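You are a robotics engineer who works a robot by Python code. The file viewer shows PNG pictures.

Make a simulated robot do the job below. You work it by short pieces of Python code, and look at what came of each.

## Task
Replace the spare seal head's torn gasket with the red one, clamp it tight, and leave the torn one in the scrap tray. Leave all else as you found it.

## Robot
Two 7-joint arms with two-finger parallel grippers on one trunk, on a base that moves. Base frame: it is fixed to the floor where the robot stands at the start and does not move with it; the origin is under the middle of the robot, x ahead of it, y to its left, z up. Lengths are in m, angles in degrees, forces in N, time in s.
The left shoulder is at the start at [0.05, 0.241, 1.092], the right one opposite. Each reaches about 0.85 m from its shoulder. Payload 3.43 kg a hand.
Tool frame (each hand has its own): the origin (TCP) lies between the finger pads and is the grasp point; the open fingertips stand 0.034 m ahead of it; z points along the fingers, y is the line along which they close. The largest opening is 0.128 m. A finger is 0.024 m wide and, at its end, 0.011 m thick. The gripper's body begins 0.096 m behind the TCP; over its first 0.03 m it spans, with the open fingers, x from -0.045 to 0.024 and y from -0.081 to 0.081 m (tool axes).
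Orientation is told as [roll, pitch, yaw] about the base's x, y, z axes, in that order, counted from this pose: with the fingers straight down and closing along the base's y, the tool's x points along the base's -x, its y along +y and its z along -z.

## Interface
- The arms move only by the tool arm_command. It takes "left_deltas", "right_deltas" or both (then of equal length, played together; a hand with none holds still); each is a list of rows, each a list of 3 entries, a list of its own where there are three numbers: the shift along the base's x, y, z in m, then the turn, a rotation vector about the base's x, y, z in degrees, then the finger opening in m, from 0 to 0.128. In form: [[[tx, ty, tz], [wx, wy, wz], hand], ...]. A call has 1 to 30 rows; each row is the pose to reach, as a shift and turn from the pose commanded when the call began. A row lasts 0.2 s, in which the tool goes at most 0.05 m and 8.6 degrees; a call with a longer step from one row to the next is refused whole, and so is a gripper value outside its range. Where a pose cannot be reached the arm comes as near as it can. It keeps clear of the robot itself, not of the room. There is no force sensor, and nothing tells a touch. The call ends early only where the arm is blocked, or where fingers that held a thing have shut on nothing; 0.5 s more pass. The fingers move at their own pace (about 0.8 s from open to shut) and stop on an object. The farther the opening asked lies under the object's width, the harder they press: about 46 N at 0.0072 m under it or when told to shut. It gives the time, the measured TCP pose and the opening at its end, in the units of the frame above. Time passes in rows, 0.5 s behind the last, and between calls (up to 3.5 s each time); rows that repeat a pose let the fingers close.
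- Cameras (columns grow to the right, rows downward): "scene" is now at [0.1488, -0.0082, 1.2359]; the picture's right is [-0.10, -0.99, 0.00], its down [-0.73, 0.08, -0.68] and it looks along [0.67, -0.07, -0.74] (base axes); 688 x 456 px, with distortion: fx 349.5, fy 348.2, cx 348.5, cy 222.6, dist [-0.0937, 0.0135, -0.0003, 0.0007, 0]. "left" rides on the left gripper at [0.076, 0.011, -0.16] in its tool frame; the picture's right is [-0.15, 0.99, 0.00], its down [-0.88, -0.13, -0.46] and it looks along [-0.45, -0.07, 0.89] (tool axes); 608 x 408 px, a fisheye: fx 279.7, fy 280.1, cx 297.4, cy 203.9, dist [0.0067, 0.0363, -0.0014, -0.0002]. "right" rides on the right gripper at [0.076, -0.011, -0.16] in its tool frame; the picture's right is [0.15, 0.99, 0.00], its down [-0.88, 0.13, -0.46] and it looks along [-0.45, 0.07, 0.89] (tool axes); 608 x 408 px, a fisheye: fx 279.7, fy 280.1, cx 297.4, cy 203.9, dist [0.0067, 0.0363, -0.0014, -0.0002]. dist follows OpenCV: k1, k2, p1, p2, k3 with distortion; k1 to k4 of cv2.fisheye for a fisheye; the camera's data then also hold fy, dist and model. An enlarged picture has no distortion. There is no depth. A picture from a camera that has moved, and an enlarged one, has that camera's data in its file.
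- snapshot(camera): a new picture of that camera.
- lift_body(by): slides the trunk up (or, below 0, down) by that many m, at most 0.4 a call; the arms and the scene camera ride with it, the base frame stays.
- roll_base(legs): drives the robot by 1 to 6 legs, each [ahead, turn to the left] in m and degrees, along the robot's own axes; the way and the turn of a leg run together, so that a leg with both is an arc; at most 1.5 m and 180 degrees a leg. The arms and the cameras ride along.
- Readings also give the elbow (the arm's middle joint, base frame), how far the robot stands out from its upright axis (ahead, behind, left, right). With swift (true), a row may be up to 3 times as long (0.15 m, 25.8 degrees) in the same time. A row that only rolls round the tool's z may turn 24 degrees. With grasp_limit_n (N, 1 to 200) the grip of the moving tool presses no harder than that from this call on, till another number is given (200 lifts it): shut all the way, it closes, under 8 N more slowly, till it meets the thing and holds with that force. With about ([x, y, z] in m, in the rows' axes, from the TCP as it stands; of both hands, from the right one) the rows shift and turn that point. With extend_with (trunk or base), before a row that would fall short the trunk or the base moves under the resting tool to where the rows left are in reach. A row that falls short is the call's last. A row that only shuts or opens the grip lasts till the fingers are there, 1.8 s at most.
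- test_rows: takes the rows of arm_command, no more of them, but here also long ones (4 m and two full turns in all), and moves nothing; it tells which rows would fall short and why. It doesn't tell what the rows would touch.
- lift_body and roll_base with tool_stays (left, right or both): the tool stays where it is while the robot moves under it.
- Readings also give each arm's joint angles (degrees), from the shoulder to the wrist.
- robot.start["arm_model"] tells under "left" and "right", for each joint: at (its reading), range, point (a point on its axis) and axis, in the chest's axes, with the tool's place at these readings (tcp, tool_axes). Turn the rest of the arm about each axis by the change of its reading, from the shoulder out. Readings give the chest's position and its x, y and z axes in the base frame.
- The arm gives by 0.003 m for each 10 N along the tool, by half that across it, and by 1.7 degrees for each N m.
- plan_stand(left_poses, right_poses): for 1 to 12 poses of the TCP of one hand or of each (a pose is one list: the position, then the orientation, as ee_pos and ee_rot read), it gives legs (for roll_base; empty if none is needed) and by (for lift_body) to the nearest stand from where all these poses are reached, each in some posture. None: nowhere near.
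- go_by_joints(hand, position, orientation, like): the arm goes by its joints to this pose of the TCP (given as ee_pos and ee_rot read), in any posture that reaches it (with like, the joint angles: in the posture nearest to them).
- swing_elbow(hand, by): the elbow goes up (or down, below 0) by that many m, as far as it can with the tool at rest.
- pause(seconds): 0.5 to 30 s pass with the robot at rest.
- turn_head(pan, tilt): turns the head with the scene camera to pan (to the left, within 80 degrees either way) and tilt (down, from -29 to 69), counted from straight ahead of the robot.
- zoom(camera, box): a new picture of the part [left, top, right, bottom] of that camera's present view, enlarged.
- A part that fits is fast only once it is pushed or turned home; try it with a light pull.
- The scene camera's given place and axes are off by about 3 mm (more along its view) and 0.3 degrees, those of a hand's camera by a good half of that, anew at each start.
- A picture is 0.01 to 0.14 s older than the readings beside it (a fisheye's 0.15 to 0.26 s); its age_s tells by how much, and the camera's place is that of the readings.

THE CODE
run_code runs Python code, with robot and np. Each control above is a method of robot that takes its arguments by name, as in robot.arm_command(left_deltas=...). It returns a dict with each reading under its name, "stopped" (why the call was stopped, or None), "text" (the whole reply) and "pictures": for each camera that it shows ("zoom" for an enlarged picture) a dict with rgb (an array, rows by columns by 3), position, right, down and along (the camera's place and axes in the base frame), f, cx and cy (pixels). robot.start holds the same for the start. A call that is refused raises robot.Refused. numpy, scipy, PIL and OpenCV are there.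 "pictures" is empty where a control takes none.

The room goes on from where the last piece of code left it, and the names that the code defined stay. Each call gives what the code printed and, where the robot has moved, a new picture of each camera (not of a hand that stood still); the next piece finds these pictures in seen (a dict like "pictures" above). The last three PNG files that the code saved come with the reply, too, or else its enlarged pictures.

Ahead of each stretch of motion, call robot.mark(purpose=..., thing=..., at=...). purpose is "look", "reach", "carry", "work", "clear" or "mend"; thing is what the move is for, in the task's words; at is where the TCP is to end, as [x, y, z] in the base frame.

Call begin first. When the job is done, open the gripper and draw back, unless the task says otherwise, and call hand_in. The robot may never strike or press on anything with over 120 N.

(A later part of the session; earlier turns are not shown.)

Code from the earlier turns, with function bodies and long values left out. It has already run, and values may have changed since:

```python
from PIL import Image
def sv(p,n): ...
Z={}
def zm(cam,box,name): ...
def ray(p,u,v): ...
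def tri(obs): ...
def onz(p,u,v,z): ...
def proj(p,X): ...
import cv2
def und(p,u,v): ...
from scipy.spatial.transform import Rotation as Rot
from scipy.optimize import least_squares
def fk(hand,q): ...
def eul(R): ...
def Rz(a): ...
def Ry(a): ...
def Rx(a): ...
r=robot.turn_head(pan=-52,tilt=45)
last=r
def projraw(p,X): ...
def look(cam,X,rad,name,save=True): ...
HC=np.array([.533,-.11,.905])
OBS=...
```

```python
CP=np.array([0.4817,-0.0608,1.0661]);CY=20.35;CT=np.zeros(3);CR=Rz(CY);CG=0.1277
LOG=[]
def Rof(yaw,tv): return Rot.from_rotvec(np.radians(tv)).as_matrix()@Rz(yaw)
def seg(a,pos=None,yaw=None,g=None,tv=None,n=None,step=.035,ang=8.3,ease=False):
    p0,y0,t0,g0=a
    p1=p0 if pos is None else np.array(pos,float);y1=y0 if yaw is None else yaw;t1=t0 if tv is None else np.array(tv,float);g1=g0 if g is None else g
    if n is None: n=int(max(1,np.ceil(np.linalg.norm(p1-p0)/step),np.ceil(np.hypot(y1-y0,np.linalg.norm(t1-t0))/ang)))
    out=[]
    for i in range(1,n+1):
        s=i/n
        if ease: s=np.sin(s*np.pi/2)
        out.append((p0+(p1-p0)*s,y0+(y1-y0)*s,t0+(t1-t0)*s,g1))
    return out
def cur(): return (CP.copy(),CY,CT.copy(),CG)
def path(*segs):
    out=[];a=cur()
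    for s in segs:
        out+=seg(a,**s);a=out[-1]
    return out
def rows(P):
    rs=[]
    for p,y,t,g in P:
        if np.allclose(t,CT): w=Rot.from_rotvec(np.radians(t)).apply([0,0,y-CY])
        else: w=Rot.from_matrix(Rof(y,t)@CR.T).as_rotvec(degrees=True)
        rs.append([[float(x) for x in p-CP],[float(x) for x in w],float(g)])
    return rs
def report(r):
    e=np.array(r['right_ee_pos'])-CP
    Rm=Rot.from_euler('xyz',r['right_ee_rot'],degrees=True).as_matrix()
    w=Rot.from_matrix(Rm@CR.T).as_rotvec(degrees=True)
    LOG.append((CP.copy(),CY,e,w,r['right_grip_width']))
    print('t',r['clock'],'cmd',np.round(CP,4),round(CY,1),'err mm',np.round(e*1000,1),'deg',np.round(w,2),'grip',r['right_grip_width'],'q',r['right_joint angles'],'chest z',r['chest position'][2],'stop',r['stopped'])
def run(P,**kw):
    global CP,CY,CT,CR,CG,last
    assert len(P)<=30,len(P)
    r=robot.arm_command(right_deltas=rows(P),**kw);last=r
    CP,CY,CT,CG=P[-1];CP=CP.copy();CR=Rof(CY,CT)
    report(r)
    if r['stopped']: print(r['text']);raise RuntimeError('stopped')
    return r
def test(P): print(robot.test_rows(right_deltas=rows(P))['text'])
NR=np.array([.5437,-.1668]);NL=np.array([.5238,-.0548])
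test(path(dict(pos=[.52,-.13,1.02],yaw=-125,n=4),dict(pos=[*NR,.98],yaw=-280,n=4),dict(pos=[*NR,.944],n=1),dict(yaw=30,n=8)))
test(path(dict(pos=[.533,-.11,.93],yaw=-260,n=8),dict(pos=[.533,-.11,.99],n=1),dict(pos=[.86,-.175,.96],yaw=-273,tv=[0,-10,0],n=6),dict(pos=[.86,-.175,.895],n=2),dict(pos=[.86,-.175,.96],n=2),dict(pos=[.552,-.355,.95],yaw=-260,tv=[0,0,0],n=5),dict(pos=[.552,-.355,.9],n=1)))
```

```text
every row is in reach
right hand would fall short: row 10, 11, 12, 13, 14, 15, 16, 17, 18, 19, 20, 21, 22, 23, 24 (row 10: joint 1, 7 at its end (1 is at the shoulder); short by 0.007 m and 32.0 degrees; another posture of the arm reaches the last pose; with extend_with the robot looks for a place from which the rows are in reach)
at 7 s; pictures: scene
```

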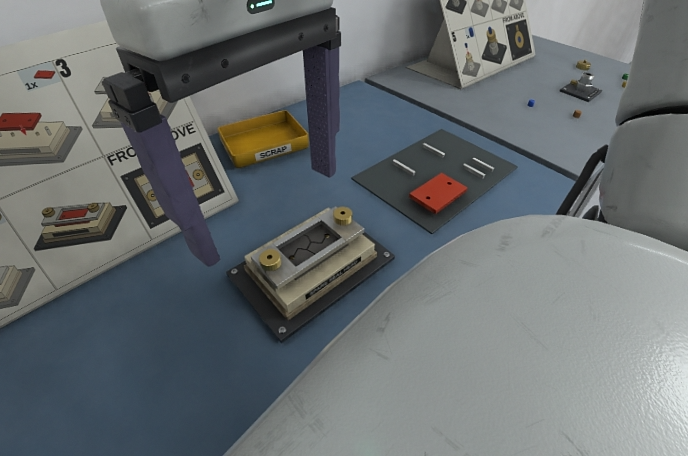

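```python
robot.mark(purpose='reach',thing='right thumb nut of the spare seal head',at=[*map(float,NR),.944])
run(path(dict(pos=[.52,-.125,1.03],yaw=-125,g=.07)))
look('right',HC,.105,'R2')
run(path(dict(pos=[*NR,.975],yaw=-275,g=.055)))
look('right',HC,.105,'R3');look('scene',[*NR,.935],.06,'S3');pass
```

```text
t 11.3 cmd [ 0.52  -0.125  1.03 ] -125.0 err mm [-0.6  0.9 -0.4] deg [ 0.06  0.08 -0.  ] grip 0.07 q [-6.9, 132.7, 26.7, 122.6, -45.7, 79.7, 6.9] chest z 1.0909 stop None
t 15.6 cmd [ 0.5437 -0.1668  0.975 ] -275.0 err mm [ 0.4  2.1 -2.4] deg [ 0.22  0.18 -0.3 ] grip 0.0553 q [-3.9, 133.8, 8.7, 124.7, -50.4, 68.8, 147.7] chest z 1.0907 stop None
at 16 s; pictures: scene, right, R2.png, R3.png, S3.png
```

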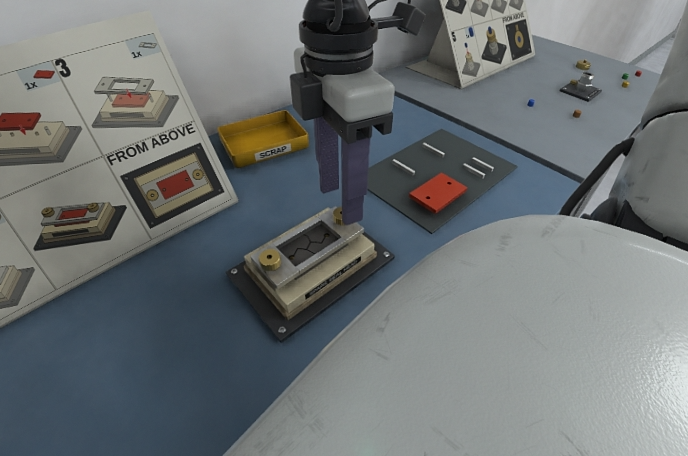

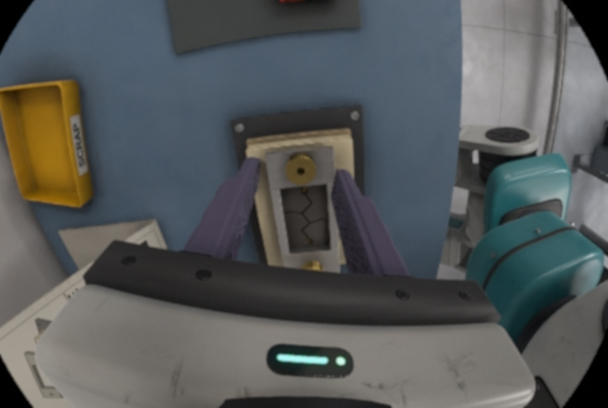

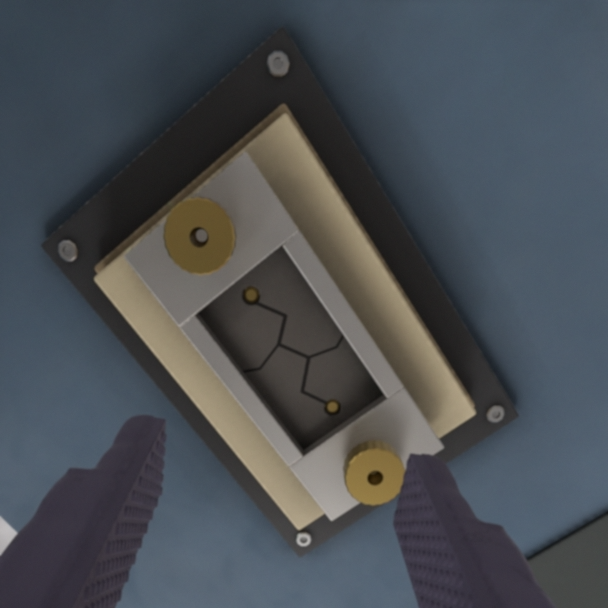

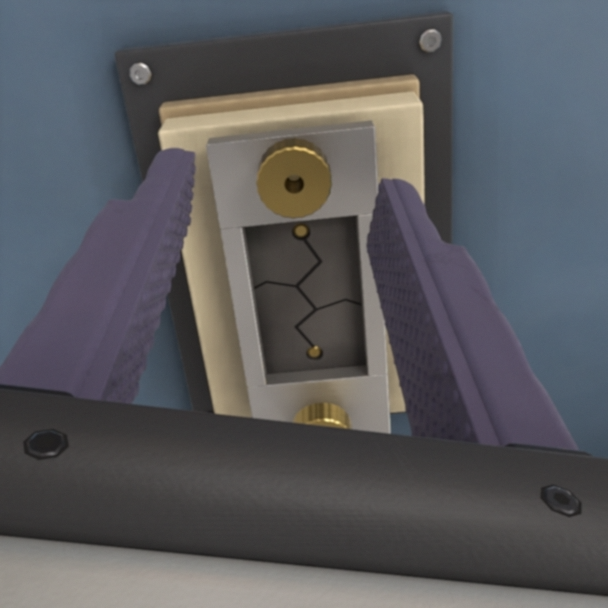

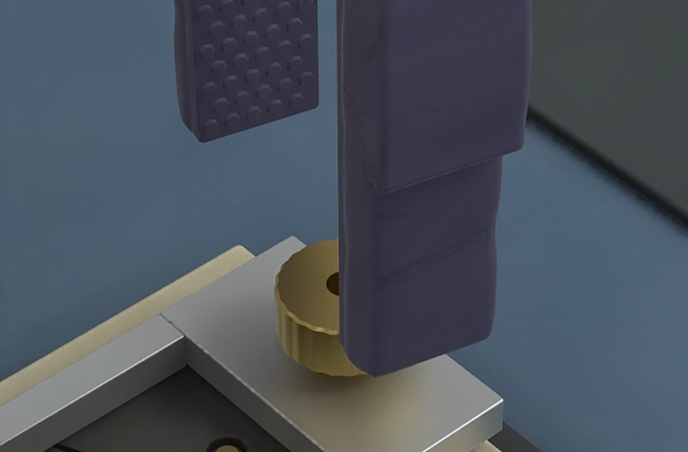

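```python
s=robot.snapshot(camera='right');print(s['text']);print(s['pictures']['right']['position'],Z['R3']['position'],seen['right']['position'])
R0t=np.diag([-1.,1,-1])
def toolR(rot): return Rot.from_euler('xyz',rot,degrees=True).as_matrix()@R0t
for n in ('R1','R2','R3'):
    z=Z[n];T=toolR(z['rot']);print(n,T.T@(z['position']-z['tcp']),T.T@z['right'],T.T@z['along'])
def fkb(r):
    p,R,_=fk('right',r['right_joint angles']);A=np.array(r['chest axes']).T
    return A@p+np.array(r['chest position']),eul(A@R@R0t.T)
print(fkb(last),last['right_ee_pos'],last['right_ee_rot'],last['chest position'],last['chest axes'])
look('right',[*NR,.93],.05,'R3b');pass
```

```text
taken
[ 0.5467 -0.2422  1.1327] [ 0.5467 -0.2422  1.1327] [ 0.5467 -0.2422  1.1327]
R1 [ 0.07610288 -0.0107698  -0.15913307] [ 1.47631634e-01  9.89050072e-01 -8.57666985e-04] [-0.45162415  0.06810727  0.88958959]
R2 [ 0.07624428 -0.01203624 -0.15917924] [ 0.14557603  0.98931407 -0.00252668] [-0.44994561  0.0685482   0.89048172]
R3 [ 0.07636918 -0.00918776 -0.1604006 ] [0.14699215 0.98915033 0.00183968] [-0.45150582  0.06548002  0.88981546]
(array([ 0.54384576, -0.16506229,  0.97369992]), array([ 0.14012451, -0.27682285, 84.72970262])) [0.5441, -0.1647, 0.9726] [0.2, -0.2, 84.7] [0.1187, 0.0217, 1.0907] [[0.9375, 0.348, -0.0001], [-0.348, 0.9375, 0.0], [0.0001, 0.0, 1.0]]
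at 16 s; pictures: R3b.png
```

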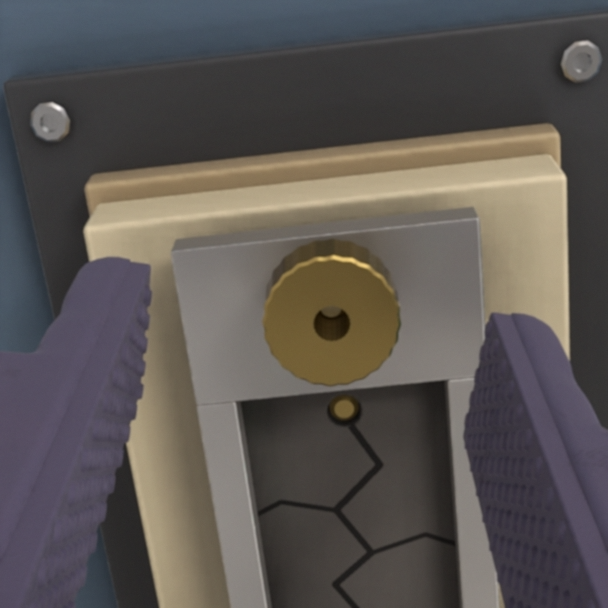

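```python
def add(view,**kw):
    for k,(u,v) in kw.items():
        OBS.setdefault(k,[]);OBS[k]=[o for o in OBS[k] if o[0]!=view]+[(view,u,v)]
add('R2',nutL=(199.5,235.5),nutR=(375,478),pinL=(251.5,295),pinR=(332.5,407.5),sFL=(278,63),sBL=(67.5,250.5),sFR=(496,413),sBR=(303.5,540),fFL=(246,151),fBL=(126,257),fFR=(443,448),fBR=(333,522))
add('R3',nutR=(294.3,184.5),pinR=(301.5,231),pinL=(315,352),sFR=(430.5,40.5),sBR=(140.5,73),fFR=(373.5,126),fBR=(207,143.5))
add('R1',sBR=(144,362.5))
az=np.radians(8.42);tl=np.radians(27.2)
MR=Rz(-8.42)@np.array([[0,1,0],[-np.cos(tl),0,-np.sin(tl)],[-np.sin(tl),0,np.cos(tl)]]).T  # cam axes in tool
MP=np.array([.076,-.01125,-.16])
def camR(z): 
    u,_,vt=np.linalg.svd(np.stack([z['right'],z['down'],z['along']],1));return u@vt
def tcp_from(z):
    T=camR(z)@MR.T;return z['position']-T@MP,T
for n in ('R1','R2','R3'):
    p,T=tcp_from(Z[n]);print(n,np.round(p,4),np.round(eul(T@R0t.T),2),Z[n]['tcp'],Z[n]['rot'])
CAL={c:np.zeros(6) for c in ('right','scene','left')}
def corr(z,cal=None):
    if isinstance(z,str): z=Z[z]
    c=(cal or CAL)[z['cam']];R=camR(z);R2=R@Rot.from_rotvec(c[3:]).as_matrix()
    o=dict(z);o['position']=z['position']+R@c[:3];o['right'],o['down'],o['along']=R2.T;return o
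PT={}
def ba(sp=.0004,sr=.06,verbose=True):
    global CAL,PT,VC
    keys=[k for k in OBS if len(OBS[k])>1];views=sorted({o[0] for k in keys for o in OBS[k]});cams=list(CAL)
    x0=np.concatenate([np.zeros(18+6*len(views))]+[tri(OBS[k])[0]*1000 for k in keys])
    sc=np.array([1e-3]*3+[np.radians(.1)]*3)
    def un(x):
        cal={c:x[6*i:6*i+6]*sc for i,c in enumerate(cams)}
        vc={v:x[18+6*i:24+6*i]*sc for i,v in enumerate(views)}
        return cal,vc,dict(zip(keys,x[18+6*len(views):].reshape(-1,3)/1000))
    def res(x,show=False):
        cal,vc,P=un(x);o=[]
        V={v:corr(Z[v],{Z[v]['cam']:cal[Z[v]['cam']]+vc[v]}) for v in views}
        for k in keys:
            e=[(proj(V[v],P[k])-[u,w]) for v,u,w in OBS[k]];o+=[a/.6 for a in e]
            if show: print(k,np.round(P[k],4),' '.join('%s:%.1f'%(b[0],np.linalg.norm(a)) for a,b in zip(e,OBS[k])))
        for c in cams:
            s=np.array([.002,.002,.003]+[np.radians(.2)]*3)*(1 if c=='scene' else .55);o.append(cal[c]/s)
        for v in views: o.append(vc[v]/np.array([sp]*3+[np.radians(sr)]*3))
        return np.concatenate(o)
    s=least_squares(res,x0,loss='soft_l1',f_scale=2);CAL,VC,PT=un(s.x)
    if verbose:
        res(s.x,True);print('cost',s.cost)
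        for c in cams: print(c,np.round(CAL[c][:3]*1000,2),np.round(np.degrees(CAL[c][3:]),2))
        for v in views: print(v,np.round(VC[v][:3]*1000,2),np.round(np.degrees(VC[v][3:]),2))
ba()
ba(.0001,.01)
```

```text
R1 [ 0.4813 -0.0602  1.0652] [ 0.04 -0.07 20.37] [ 0.4817 -0.0608  1.0661] [ 0.  -0.1 20.3]
R2 [ 0.5194 -0.1233  1.0286] [ 3.0000e-02  1.5000e-01 -1.2505e+02] [ 0.5194 -0.1241  1.0296] [-1.00e-01  0.00e+00 -1.25e+02]
R3 [ 0.5423 -0.165   0.9729] [ 0.09 -0.16 84.73] [ 0.5441 -0.1647  0.9726] [ 0.2 -0.2 84.7]
nutR [ 0.5394 -0.1658  0.9277] S1:1.2 R1:0.5 L1:0.3 R2:3.2 R3:1.5
nutL [ 0.52   -0.0558  0.9277] S1:1.5 R1:1.5 L1:0.7 R2:6.8
pinR [ 0.5347 -0.1384  0.904 ] S1:0.8 R1:1.4 L1:0.4 R2:1.5 R3:0.5
pinL [ 0.5251 -0.0833  0.9033] S1:1.0 R1:0.3 R2:2.0 R3:0.4
sFR [ 0.4906 -0.2045  0.8709] S1:0.2 R1:1.7 R2:225.1 R3:1.5
sBL [ 0.5006 -0.0136  0.9525] S1:1.7 R1:102.1 R2:103.3
sFL [ 0.461  -0.0369  0.868 ] R1:1.5 L1:1.9 R2:275.2
fFR [ 0.5137 -0.1823  0.9121] S1:0.6 R1:0.8 R2:130.5 R3:0.8
fFL [ 0.4913 -0.0498  0.9097] S1:0.7 R1:4.7 L1:2.7 R2:155.5
fBL [ 0.5436 -0.0391  0.9149] S1:0.1 R1:1.9 L1:3.7 R2:148.1
sBR [ 0.5978 -0.1863  0.8748] R2:224.4 R3:1.4 R1:3.4
fBR [ 0.5637 -0.1868  0.9545] R2:126.2 R3:1.3
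cost 6752.343878470136
right [ 3.62 -2.57 -1.56] [-0.48 -0.57 -0.3 ]
scene [ 2.13 -0.74  5.07] [ 0.03 -0.08  0.07]
left [-1.6  -0.75 -2.3 ] [-0.07 -0.27  0.2 ]
L1 [-0.18 -0.1  -0.11] [-0.02 -0.06  0.05]
R1 [ 0.79 -0.84  0.43] [0.04 0.03 0.04]
R2 [ 0.2   0.56 -9.88] [-0.16 -0.05 -0.04]
R3 [-0.65 -0.1   0.37] [ 0.   -0.05 -0.05]
S1 [ 0.08 -0.03  0.07] [ 0.   -0.01  0.01]
nutR [ 0.5391 -0.1659  0.9277] S1:0.5 R1:1.3 L1:0.1 R2:0.4 R3:1.2
nutL [ 0.5206 -0.0567  0.9269] S1:1.3 R1:0.9 L1:0.3 R2:1.5
pinR [ 0.5345 -0.1387  0.9039] S1:0.5 R1:1.5 L1:0.6 R2:0.3 R3:0.8
pinL [ 0.5251 -0.084   0.9033] S1:0.5 R1:0.8 R2:0.0 R3:0.1
sFR [ 0.4901 -0.2046  0.8715] S1:0.3 R1:1.4 R2:229.3 R3:1.3
sBL [ 0.5027 -0.0145  0.9498] S1:1.8 R1:99.4 R2:116.3
sFL [ 0.4611 -0.0371  0.8678] R1:1.6 L1:1.9 R2:279.1
fFR [ 0.5135 -0.1826  0.9124] S1:0.5 R1:0.7 R2:132.4 R3:1.0
fFL [ 0.4917 -0.0505  0.909 ] S1:0.8 R1:4.4 L1:3.1 R2:156.2
fBL [ 0.5438 -0.0399  0.9145] S1:0.0 R1:2.4 L1:4.2 R2:152.2
sBR [ 0.5973 -0.1867  0.8736] R2:226.4 R3:1.3 R1:3.8
fBR [ 0.5639 -0.1863  0.9528] R2:132.2 R3:1.5
cost 6790.434696838229
right [ 1.28 -1.61 -1.02] [-0.16 -0.15 -0.03]
scene [ 2.02 -0.93  6.55] [ 0.02 -0.02  0.03]
left [-1.75 -0.53 -2.04] [-0.07 -0.37  0.29]
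L1 [-0.01 -0.   -0.01] [-0. -0.  0.]
R1 [ 0.07 -0.12  0.05] [0. 0. 0.]
R2 [ 0.03  0.09 -0.11] [-0.01 -0.   -0.  ]
R3 [-0.1   0.01  0.04] [-0. -0. -0.]
S1 [ 0. -0.  0.] [ 0. -0.  0.]
at 16 s; pictures: none, as the robot has not moved
```

```python
add('R2',sBL=(278,63),sFL=(67.5,250.5),sBR=(496,413),sFR=(303.5,540),fBL=(246,151),fFL=(126,257),fBR=(443,448),fFR=(333,522))
ba()
ba(.0001,.01)
```

```text
nutR [ 0.5393 -0.1658  0.9264] S1:0.3 R1:0.7 L1:0.4 R2:0.6 R3:0.3
nutL [ 0.5203 -0.0562  0.9255] S1:0.4 R1:0.6 L1:0.2 R2:1.0
pinR [ 0.5345 -0.1385  0.9025] S1:0.6 R1:1.2 L1:0.7 R2:0.6 R3:0.2
pinL [ 0.525  -0.0837  0.9017] S1:0.6 R1:0.8 R2:0.4 R3:0.5
sFR [ 0.4897 -0.2047  0.8705] S1:0.3 R1:0.3 R3:0.1 R2:0.5
sBL [ 0.5699 -0.017   0.8692] S1:0.5 R1:0.4 R2:0.2
sFL [ 0.4599 -0.0365  0.8681] R1:0.4 L1:0.2 R2:0.4
fFR [ 0.5133 -0.1826  0.9115] S1:0.5 R1:0.9 R3:0.7 R2:0.8
fFL [ 0.4901 -0.05    0.9086] S1:1.5 R1:1.6 L1:1.4 R2:0.5
fBL [ 0.546  -0.0395  0.9103] S1:0.5 R1:1.4 L1:0.9 R2:1.1
sBR [ 0.5996 -0.186   0.8679] R3:1.4 R1:0.9 R2:0.6
fBR [ 0.5691 -0.1729  0.9102] R3:0.2 R2:0.3
cost 38.916269060844876
right [ 0.01 -0.9  -0.55] [ 0.06  0.08 -0.  ]
scene [1.47 1.07 4.87] [ 0.15  0.04 -0.17]
left [-0.27 -0.46 -3.52] [ 0.08 -0.13  0.1 ]
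L1 [-0.04 -0.06 -0.14] [ 0.02 -0.04  0.03]
R1 [ 0.16 -0.01  0.33] [0.   0.03 0.08]
R2 [-0.06 -0.02 -0.1 ] [ 0.    0.01 -0.04]
R3 [-0.1  -0.08 -0.24] [ 0.01 -0.01 -0.03]
S1 [0.06 0.04 0.07] [ 0.01  0.   -0.01]
nutR [ 0.5392 -0.1657  0.9273] S1:0.4 R1:0.9 L1:0.4 R2:0.8 R3:0.4
nutL [ 0.5204 -0.0565  0.9262] S1:0.4 R1:0.5 L1:0.2 R2:1.0
pinR [ 0.5345 -0.1385  0.9034] S1:0.5 R1:1.2 L1:0.8 R2:0.6 R3:0.3
pinL [ 0.525  -0.0839  0.9025] S1:0.6 R1:0.8 R2:0.3 R3:0.4
sFR [ 0.4899 -0.2045  0.8717] S1:0.2 R1:0.4 R3:0.2 R2:0.7
sBL [ 0.5699 -0.0175  0.87  ] S1:0.5 R1:0.3 R2:0.4
sFL [ 0.4601 -0.0368  0.8687] R1:0.3 L1:0.2 R2:0.5
fFR [ 0.5134 -0.1825  0.9124] S1:0.5 R1:0.7 R3:0.8 R2:0.6
fFL [ 0.4902 -0.0503  0.9093] S1:1.5 R1:1.7 L1:1.5 R2:0.4
fBL [ 0.546  -0.0398  0.9109] S1:0.5 R1:1.6 L1:0.8 R2:1.1
sBR [ 0.5993 -0.1859  0.8691] R3:1.9 R1:1.1 R2:0.6
fBR [ 0.5689 -0.1728  0.9111] R3:0.2 R2:0.2
cost 42.687584978552835
right [-0.27 -0.79 -0.31] [0.05 0.13 0.04]
scene [1.47 0.89 5.69] [ 0.22  0.04 -0.22]
left [-0.64 -0.47 -4.08] [ 0.06 -0.18  0.12]
L1 [-0.01 -0.   -0.01] [ 0. -0.  0.]
R1 [ 0.03 -0.02  0.04] [0. 0. 0.]
R2 [-0.01  0.02 -0.02] [-0.  0. -0.]
R3 [-0.03 -0.01 -0.02] [ 0. -0. -0.]
S1 [0. 0. 0.] [ 0.  0. -0.]
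at 16 s; pictures: none, as the robot has not moved
```

```python
def overlay(name,sets,out,scale=2):
    im=cv2.resize(Z[name]['rgb'],None,fx=scale,fy=scale,interpolation=cv2.INTER_CUBIC)
    for cam,lines,col in sets:
        for L in lines:
            q=(np.atleast_2d(proj(cam,np.array(L)))+.5)*scale-.5
            if len(q)==1: cv2.drawMarker(im,tuple(int(round(a)) for a in q[0]),col,cv2.MARKER_CROSS,12,1)
            else: cv2.polylines(im,[np.round(q*16).astype(np.int32)],True,col,1,cv2.LINE_AA,4)
    Image.fromarray(im).save(out)
def tips(p,T,g):
    return [[p+T@np.array([x,s*(g/2+y),.034]) for x,y in ((-.012,0),(.012,0),(.012,.011),(-.012,.011))] for s in (1,-1)]
ba(verbose=False)
p,T=tcp_from(Z['R3']);L=tips(p,T,.055)
overlay('S3',[(Z['S3'],L,(255,0,0)),(corr('S3'),L,(0,255,0))],'a.png')
overlay('R3b',[(Z['R3b'],L,(255,0,0)),(corr('R3b'),L,(0,255,0))],'b.png')
```

```text
at 16 s; pictures: a.png, b.png
```

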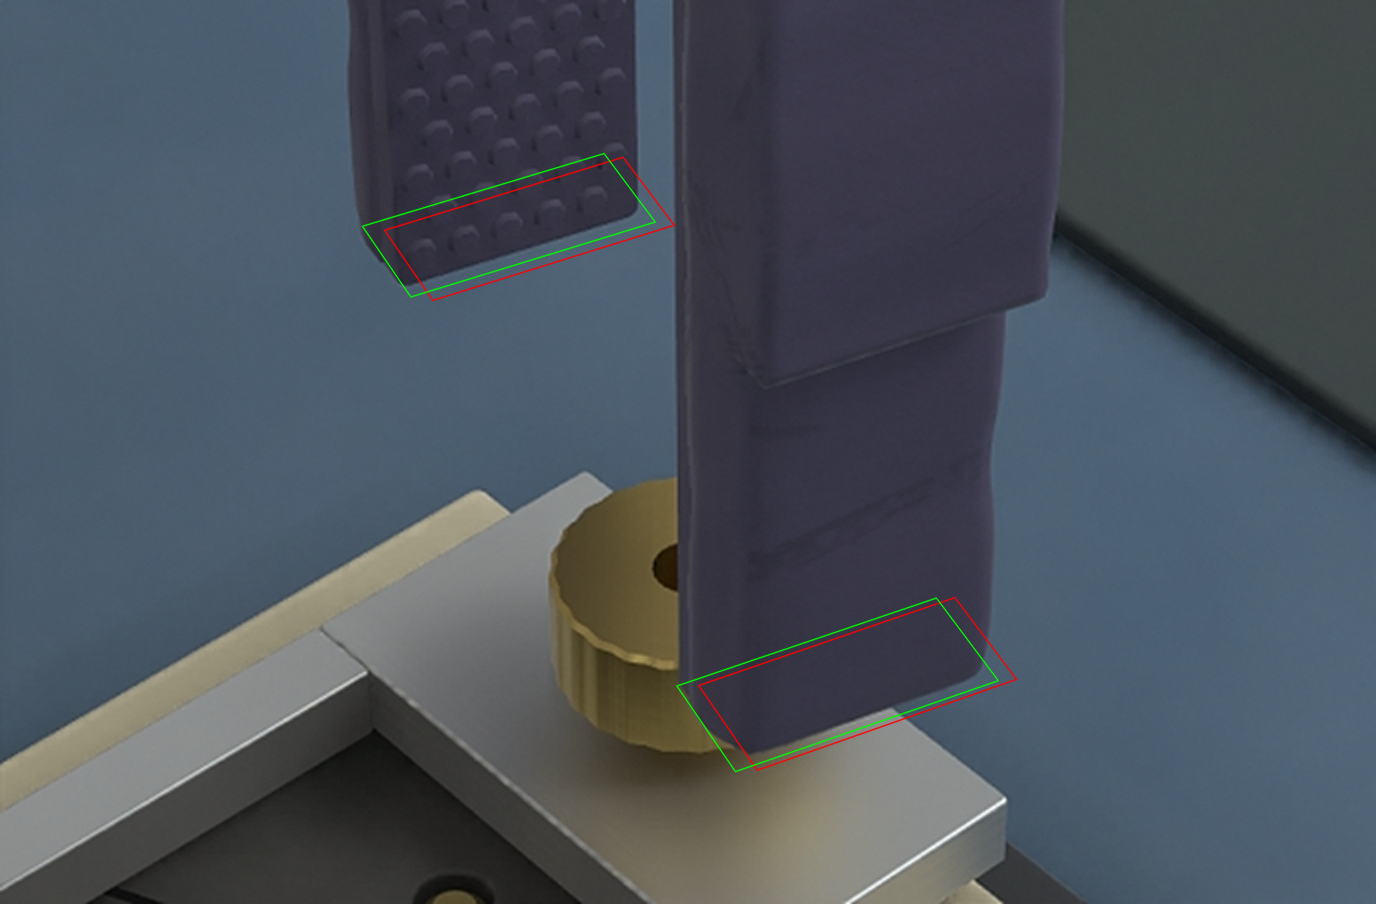

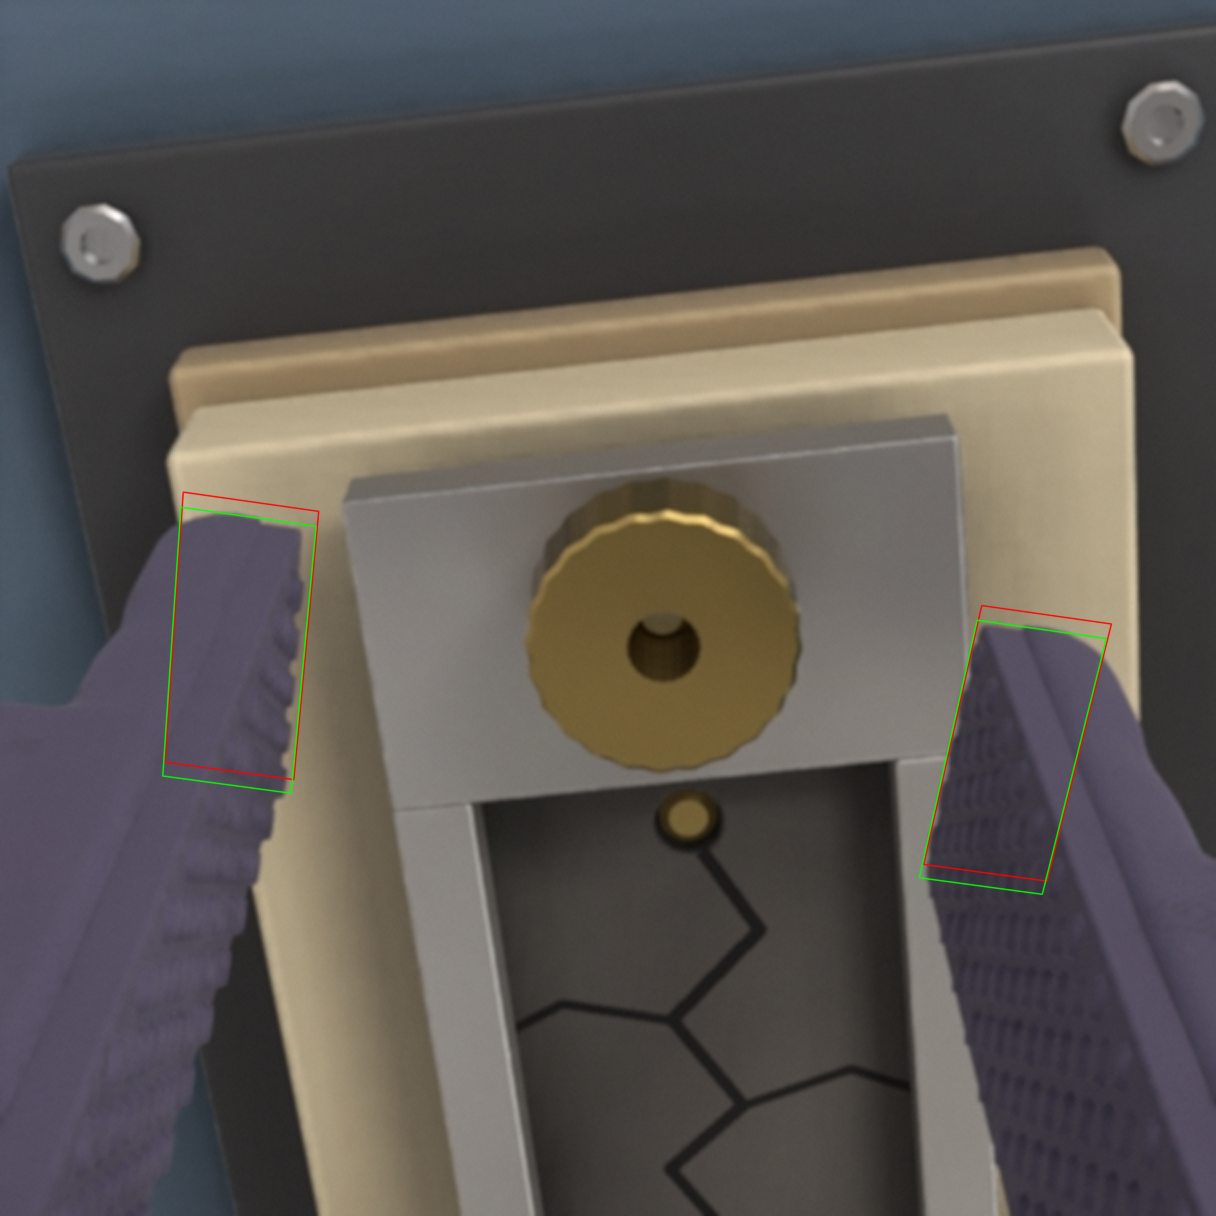

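```python
NR=PT['nutR'][:2].copy();NL=PT['nutL'][:2].copy()
def true():
    z=robot.snapshot(camera='right')['pictures']['right'];return tcp_from(z)
def report(r):
    global TP,TT,OFF,WOFF
    TP,TT=true();OFF=TP-CP;WOFF=Rot.from_matrix(TT@R0t.T@CR.T).as_rotvec(degrees=True)
    LOG.append((CP.copy(),CY,OFF,WOFF,r['right_grip_width']))
    print('t',r['clock'],'true',np.round(TP,4),'yaw',round(CY,1),'off',np.round(OFF*1000,1),'deg',np.round(WOFF,2),'rd',np.round((r['right_ee_pos']-TP)*1000,1),'grip',r['right_grip_width'],'q7',r['right_joint angles'][6],'chest',r['chest position'][2],r['stopped'])
report(last)
def intool(name,u,v,zt):
    z=Z[name];p,T=tcp_from(z);o,d=ray(corr(z),u,v);o=T.T@(o-p);d=T.T@d
    return np.round(o+d*(zt-o[2])/d[2],5)
run(path(dict(pos=[NR[0]+.0006,NR[1]-.0013,.964],n=1),dict(pos=[NR[0]+.0006,NR[1]-.0013,.9495],n=3,ease=True)))
look('right',[*NR,.926],.04,'R4');look('scene',[*NR,.925],.05,'S4');pass
```

```text
t 15.6 true [ 0.5423 -0.165   0.9729] yaw -275.0 off [-1.4  1.8 -2.1] deg [ 0.17  0.07 -0.27] rd [ 1.8  0.3 -0.3] grip 0.0553 q7 147.7 chest 1.0907 None
t 16.6 true [ 0.5399 -0.1658  0.9481] yaw -275.0 off [ 0.1  1.2 -1.4] deg [ 0.09  0.16 -0.05] rd [ 0.7 -1.7  0.5] grip 0.0553 q7 149.1 chest 1.0907 None
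at 17 s; pictures: scene, right, R4.png, S4.png
```

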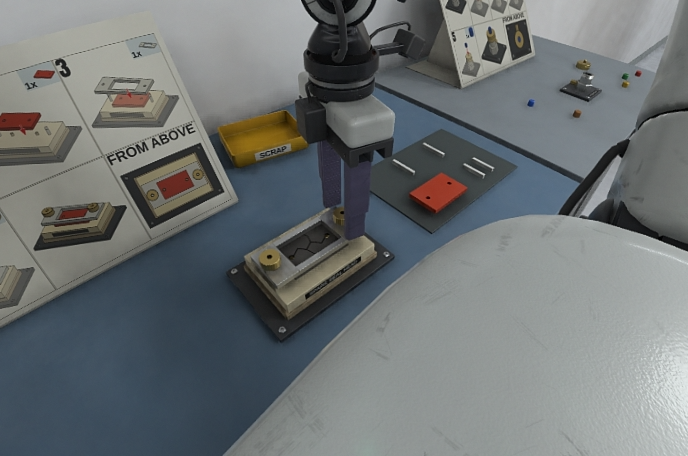

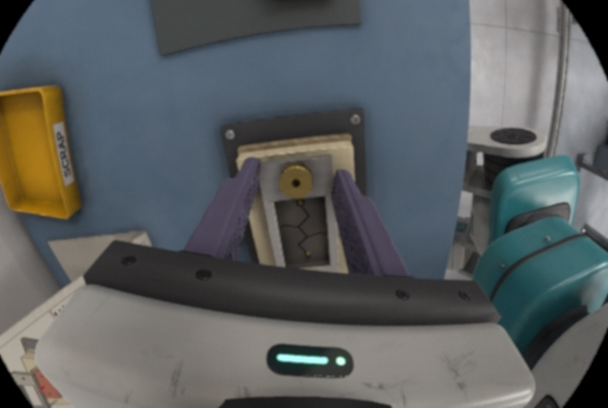

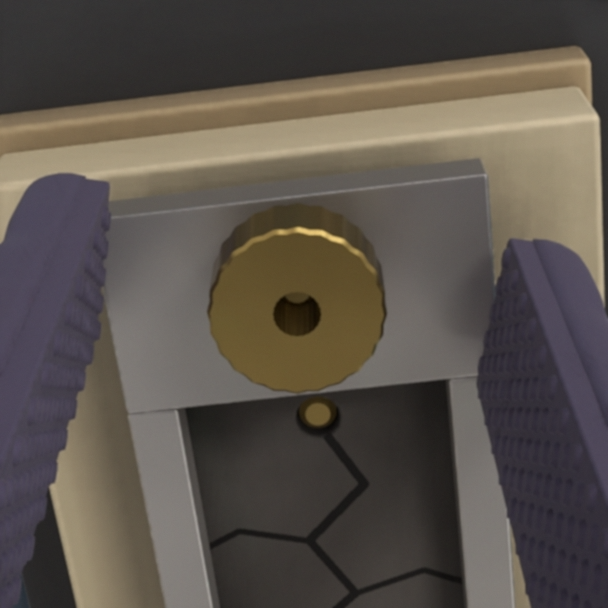

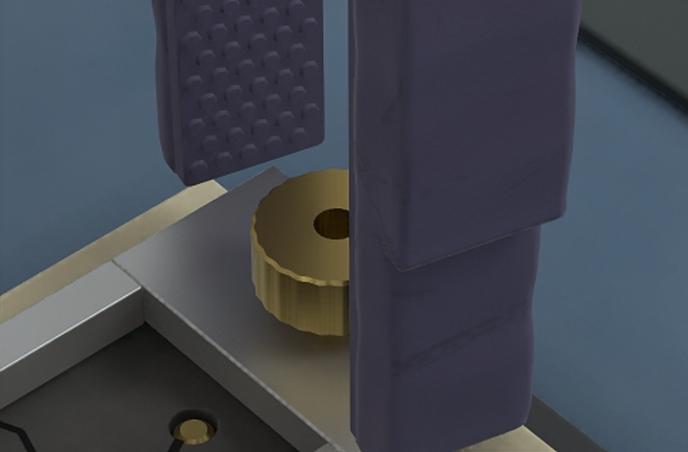

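```python
print(intool('R4',297,314,TP[2]-.926))
robot.mark(purpose='work',thing='right thumb nut (unscrew)',at=[*map(float,NR),.949])
run(path(dict(g=0,n=1)))
look('right',[*NR,.926],.04,'R5')
def turn(dy,dz=0,first=(6,12,18),lastn=(12,6),rate=22,dxy=(0,0)):
    a=abs(dy);mid=a-sum(first)-sum(lastn);n=int(np.ceil(mid/rate))
    st=list(first)+[mid/n]*n+list(lastn);c=np.cumsum(st)/a
    return [(CP+np.array([dxy[0],dxy[1],dz])*s,CY+dy*s,CT.copy(),CG) for s in c]
try:
    run(turn(300,.0008))
except robot.Refused as e: print(e)
look('right',[*NR,.926],.04,'R6');look('scene',[*NR,.925],.05,'S6');pass
```

```text
[ 0.0007  -0.00067  0.02214]
t 17.5 true [ 0.5395 -0.1658  0.948 ] yaw -275.0 off [-0.3  1.2 -1.5] deg [ 0.09  0.2  -0.06] rd [ 0.7 -1.7  0.4] grip 0.0231 q7 149.1 chest 1.0907 None
t 21.3 true [ 0.5398 -0.1661  0.9485] yaw 25.0 off [-0.   1.  -1.8] deg [0.07 0.17 0.28] rd [ 0.8 -1.6  0.5] grip 0.0231 q7 -137.7 chest 1.0926 None
at 21 s; pictures: scene, right, R5.png, R6.png, S6.png
```

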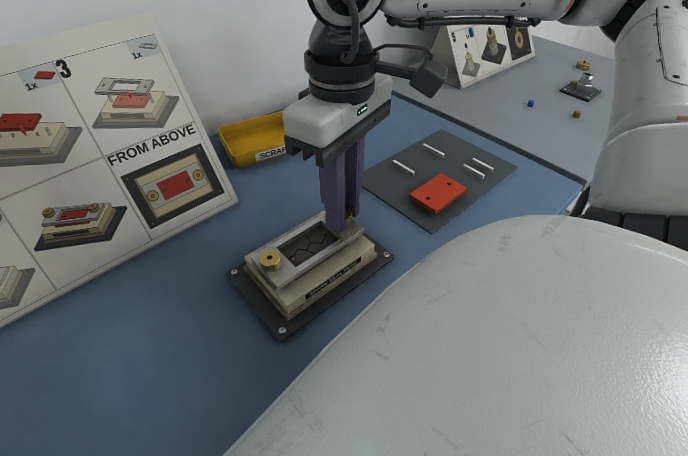

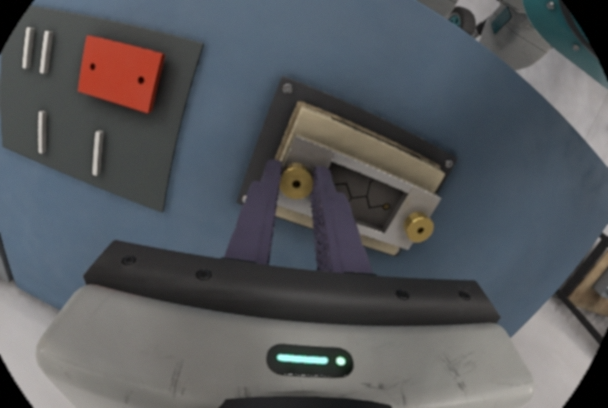

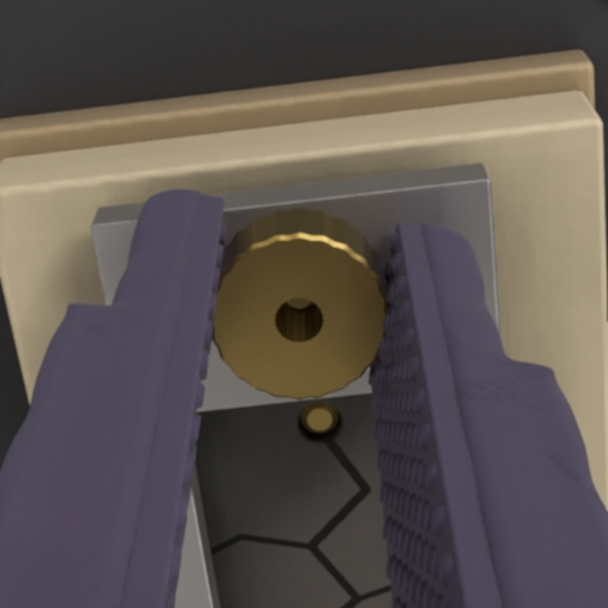

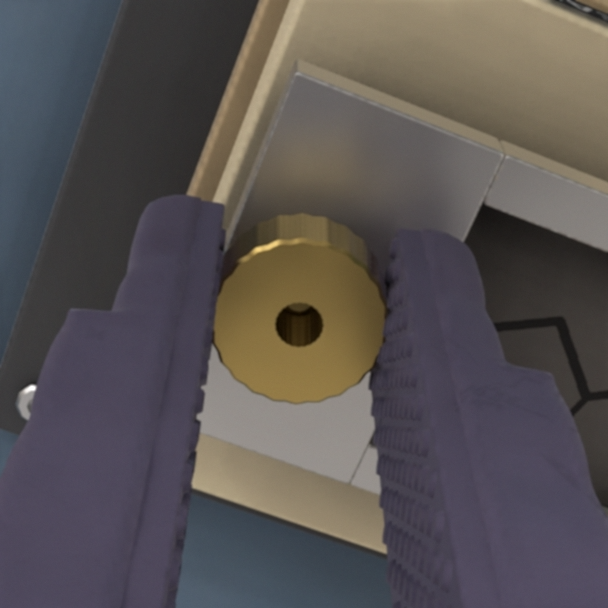

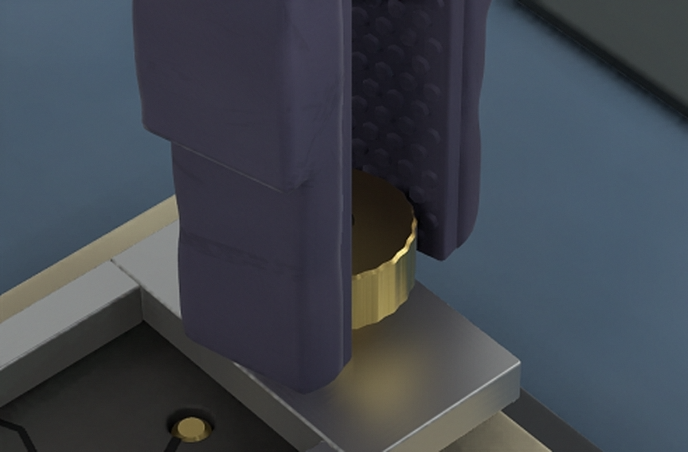

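```python
print(intool('R5',299,320,.022),intool('R6',299.5,325,.022))
run(path(dict(pos=CP+[0,0,.003],n=2)))
look('right',[*NR,.926],.04,'R7');look('scene',[*NR,.925],.05,'S7');pass
```

```text
[-8.0e-05 -2.8e-04  2.2e-02] [ 4.0e-05 -2.7e-04  2.2e-02]
t 21.8 true [ 0.5399 -0.1661  0.9485] yaw 25.0 off [ 0.1  0.9 -4.8] deg [0.08 0.23 0.2 ] rd [ 0.8 -1.6  0.5] grip 0.0231 q7 -137.6 chest 1.0925 None
at 22 s; pictures: scene, R7.png, S7.png
```

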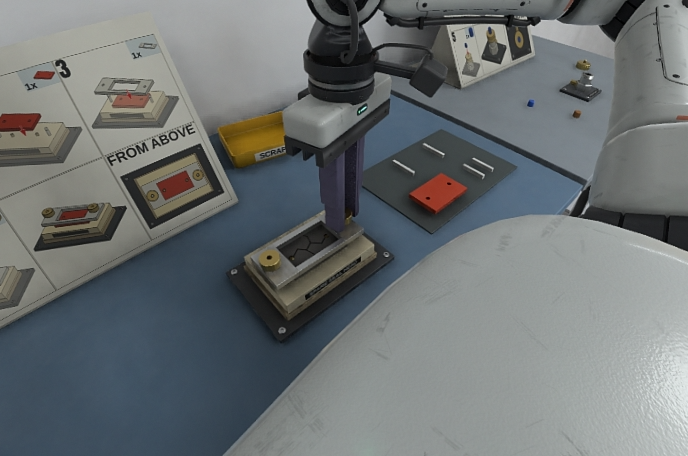

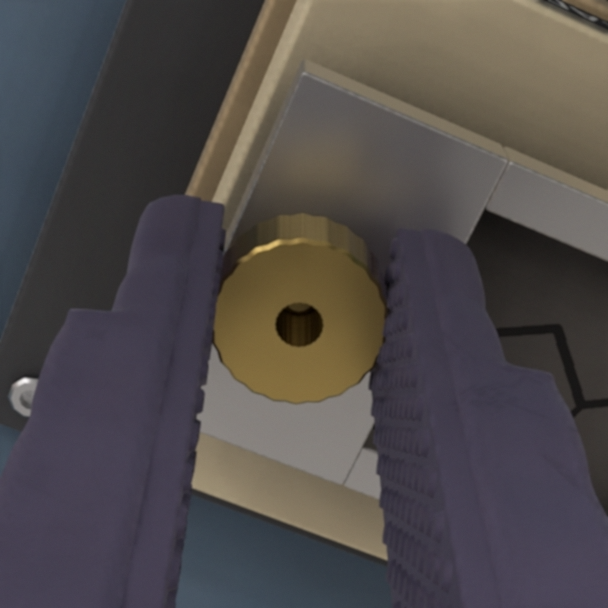

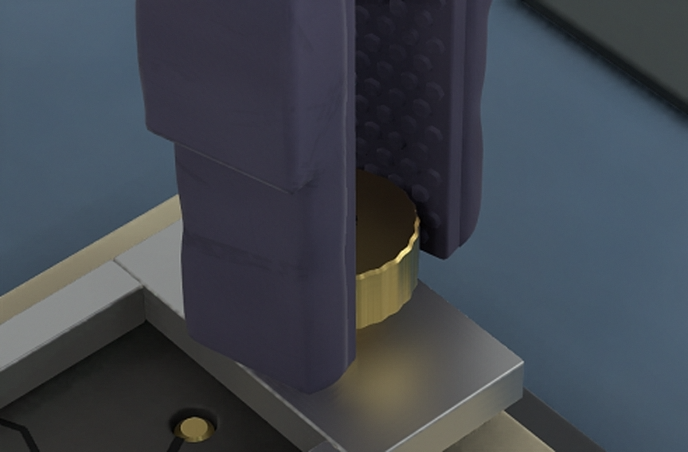

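```python
def chain(*fs):
    global CP,CY,CT,CR,CG
    keep=(CP.copy(),CY,CT.copy(),CR.copy(),CG);out=[]
    try:
        for f in fs:
            out+=f();CP,CY,CT,CG=out[-1];CP=CP.copy();CR=Rof(CY,CT)
    finally: CP,CY,CT,CR,CG=keep
    return out
run(chain(lambda:path(dict(pos=CP-[0,0,.003],n=1),dict(g=.036,n=1)),lambda:turn(-305,0,first=(12,),lastn=(12,),rate=23.5)))
run(chain(lambda:path(dict(g=0,n=1)),lambda:turn(315,.003,first=(12,),lastn=(12,5),rate=23.5)))
look('right',[*NR,.926],.04,'R8');look('scene',[*NR,.925],.05,'S8');pass
```

```text
t 25.8 true [ 0.5392 -0.1635  0.9491] yaw -280.0 off [-0.7  3.5 -1.2] deg [-0.01 -0.06 -0.16] rd [ 1.1 -3.1  1. ] grip 0.0361 q7 154.7 chest 1.0924 None
t 30.1 true [ 0.5397 -0.1648  0.9499] yaw 35.0 off [-0.2  2.2 -3.4] deg [0.18 0.05 0.26] rd [ 1.6 -2.1  0.5] grip 0.0236 q7 -147.4 chest 1.0906 None
at 30 s; pictures: scene, right, R8.png, S8.png
```

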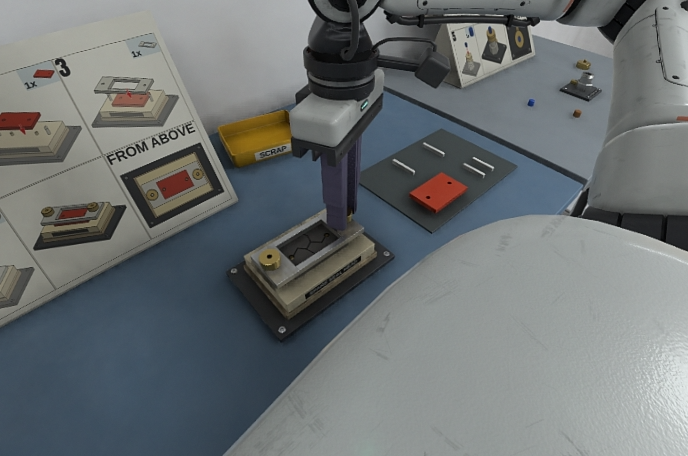

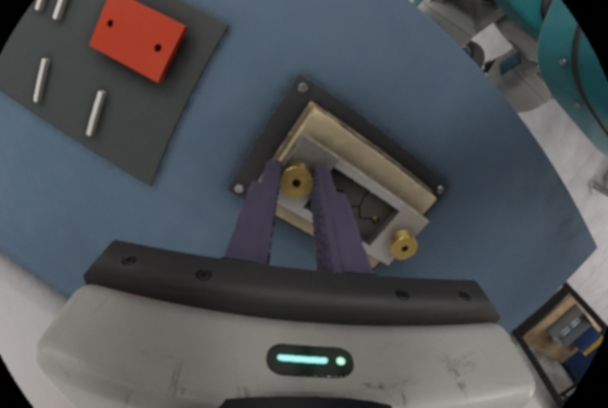

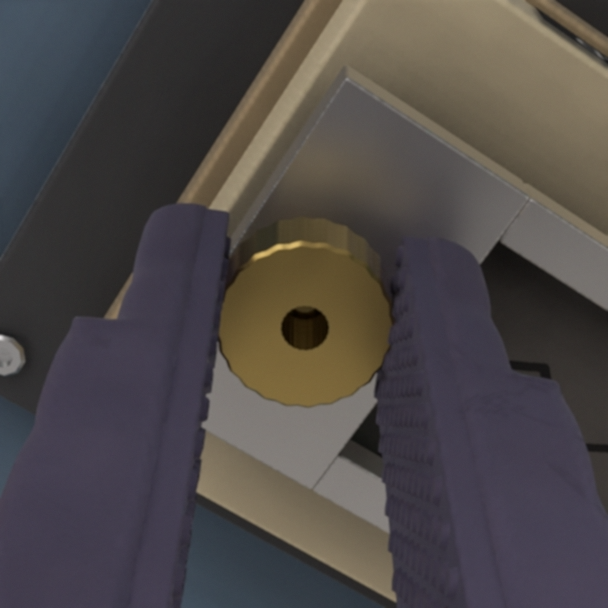

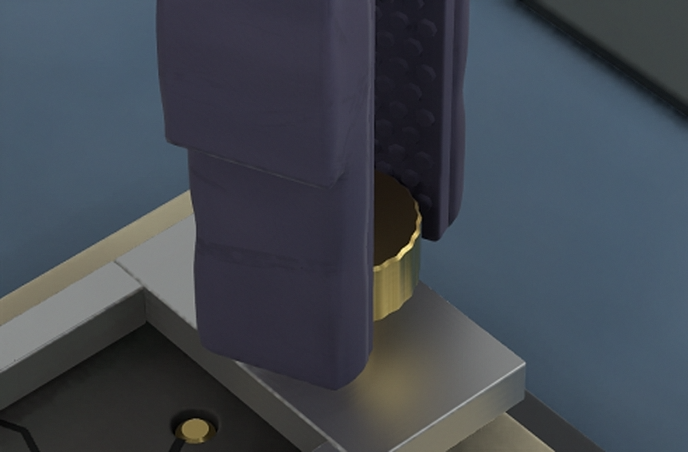

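```python
def report(r):
    global TP,TT,OFF,WOFF
    TP,TT=true();OFF=TP-CP;WOFF=Rot.from_matrix(TT@R0t.T@CR.T).as_rotvec(degrees=True)
    f=fkb(r)[0]-CP;rd=np.array(r['right_ee_pos'])-CP
    LOG.append((CP.copy(),CY,OFF,WOFF,r['right_grip_width'],rd,f))
    print('t',r['clock'],'cmd',np.round(CP,4),'yaw',round(CY,1),'cam',np.round(OFF*1000,1),'rd',np.round(rd*1000,1),'fk',np.round(f*1000,1),'deg',np.round(WOFF,2),round((r['right_ee_rot'][2]-CY+180)%360-180,2),'grip',r['right_grip_width'],'q7',r['right_joint angles'][6],'chest',r['chest position'][2],r['stopped'])
report(last)
run(chain(lambda:path(dict(pos=CP-[0,0,.0022],n=1),dict(g=.036,n=1)),lambda:turn(-315,0,first=(12,),lastn=(12,),rate=23.5)))
run(chain(lambda:path(dict(g=0,n=1)),lambda:turn(315,.004,first=(12,),lastn=(12,5),rate=23.5)))
look('right',[*NR,.926],.04,'R9');look('scene',[*NR,.925],.05,'S9');pass
```

```text
t 30.1 cmd [ 0.5399 -0.1671  0.9533] yaw 35.0 cam [-0.2  2.2 -3.4] rd [ 1.4  0.2 -2.9] fk [ 0.9  0.2 -2.7] deg [0.18 0.05 0.26] 0.3 grip 0.0236 q7 -147.4 chest 1.0906 None
t 34.0 cmd [ 0.5399 -0.1671  0.9511] yaw -280.0 cam [ 1.3  1.6 -1.3] rd [ 0.5  1.1 -1.6] fk [ 1.5  1.1 -0.5] deg [-0.   -0.09 -0.22] -0.2 grip 0.036 q7 155.2 chest 1.0928 None
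t 38.2 cmd [ 0.5399 -0.1671  0.9551] yaw 35.0 cam [ 0.   1.6 -4. ] rd [ 0.7  1.6 -4.7] fk [ 0.7  0.5 -3.8] deg [ 0.07 -0.02 -0.06] -0.1 grip 0.0236 q7 -146.9 chest 1.0921 None
at 38 s; pictures: scene, R9.png, S9.png
```

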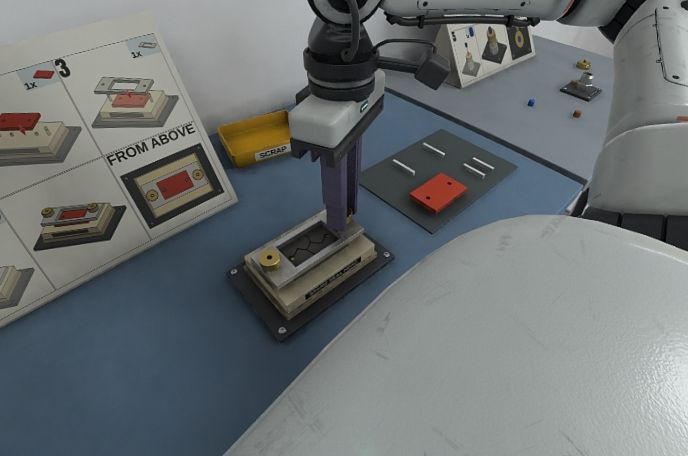

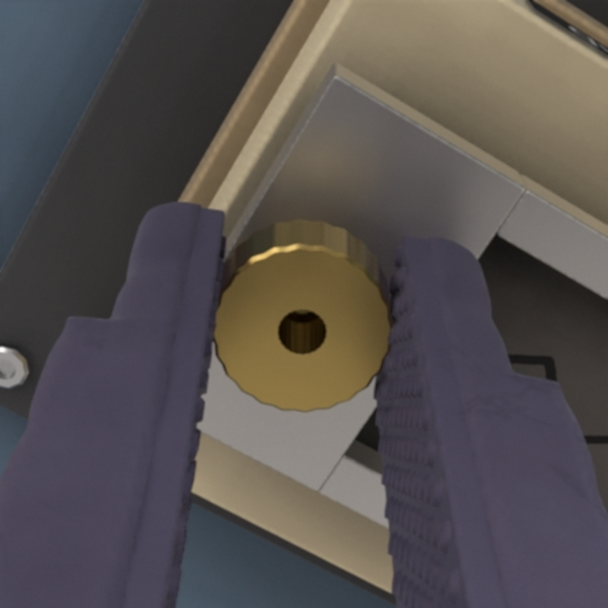

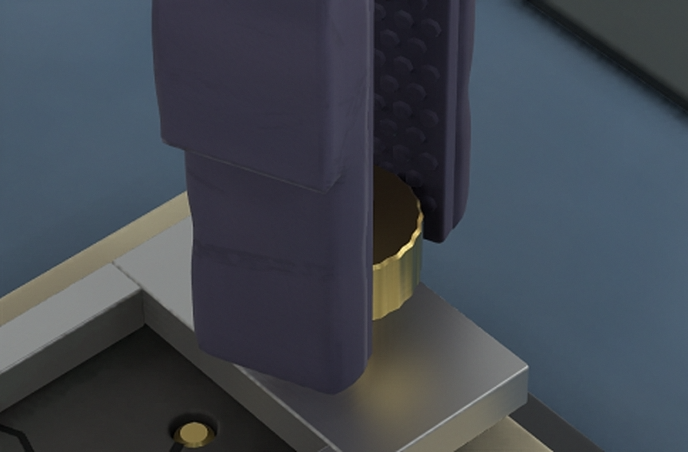

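```python
run(chain(lambda:path(dict(pos=CP-[0,0,.0031],n=1),dict(g=.036,n=1)),lambda:turn(-315,0,first=(12,),lastn=(12,),rate=23.5)))
run(chain(lambda:path(dict(g=0,n=1)),lambda:turn(315,.0045,first=(12,),lastn=(12,5),rate=23.5)))
look('right',[*NR,.926],.04,'R10');look('scene',[*NR,.925],.05,'S10');pass
```

```text
t 42.3 cmd [ 0.5399 -0.1671  0.952 ] yaw -280.0 cam [ 0.3  2.2 -0.2] rd [-1.2  1.6 -0.2] fk [ 0.7  0.5 -0.5] deg [ 0.05 -0.07 -0.12] -0.2 grip 0.036 q7 156.1 chest 1.0918 None
t 46.5 cmd [ 0.5399 -0.1671  0.9565] yaw 35.0 cam [-0.3  0.6 -4.3] rd [ 1.  -0.2 -3.9] fk [ 0.5 -0.5 -3.9] deg [-0.13  0.47  0.14] 0.2 grip 0.0233 q7 -147.1 chest 1.0913 None
at 47 s; pictures: scene, R10.png, S10.png
```

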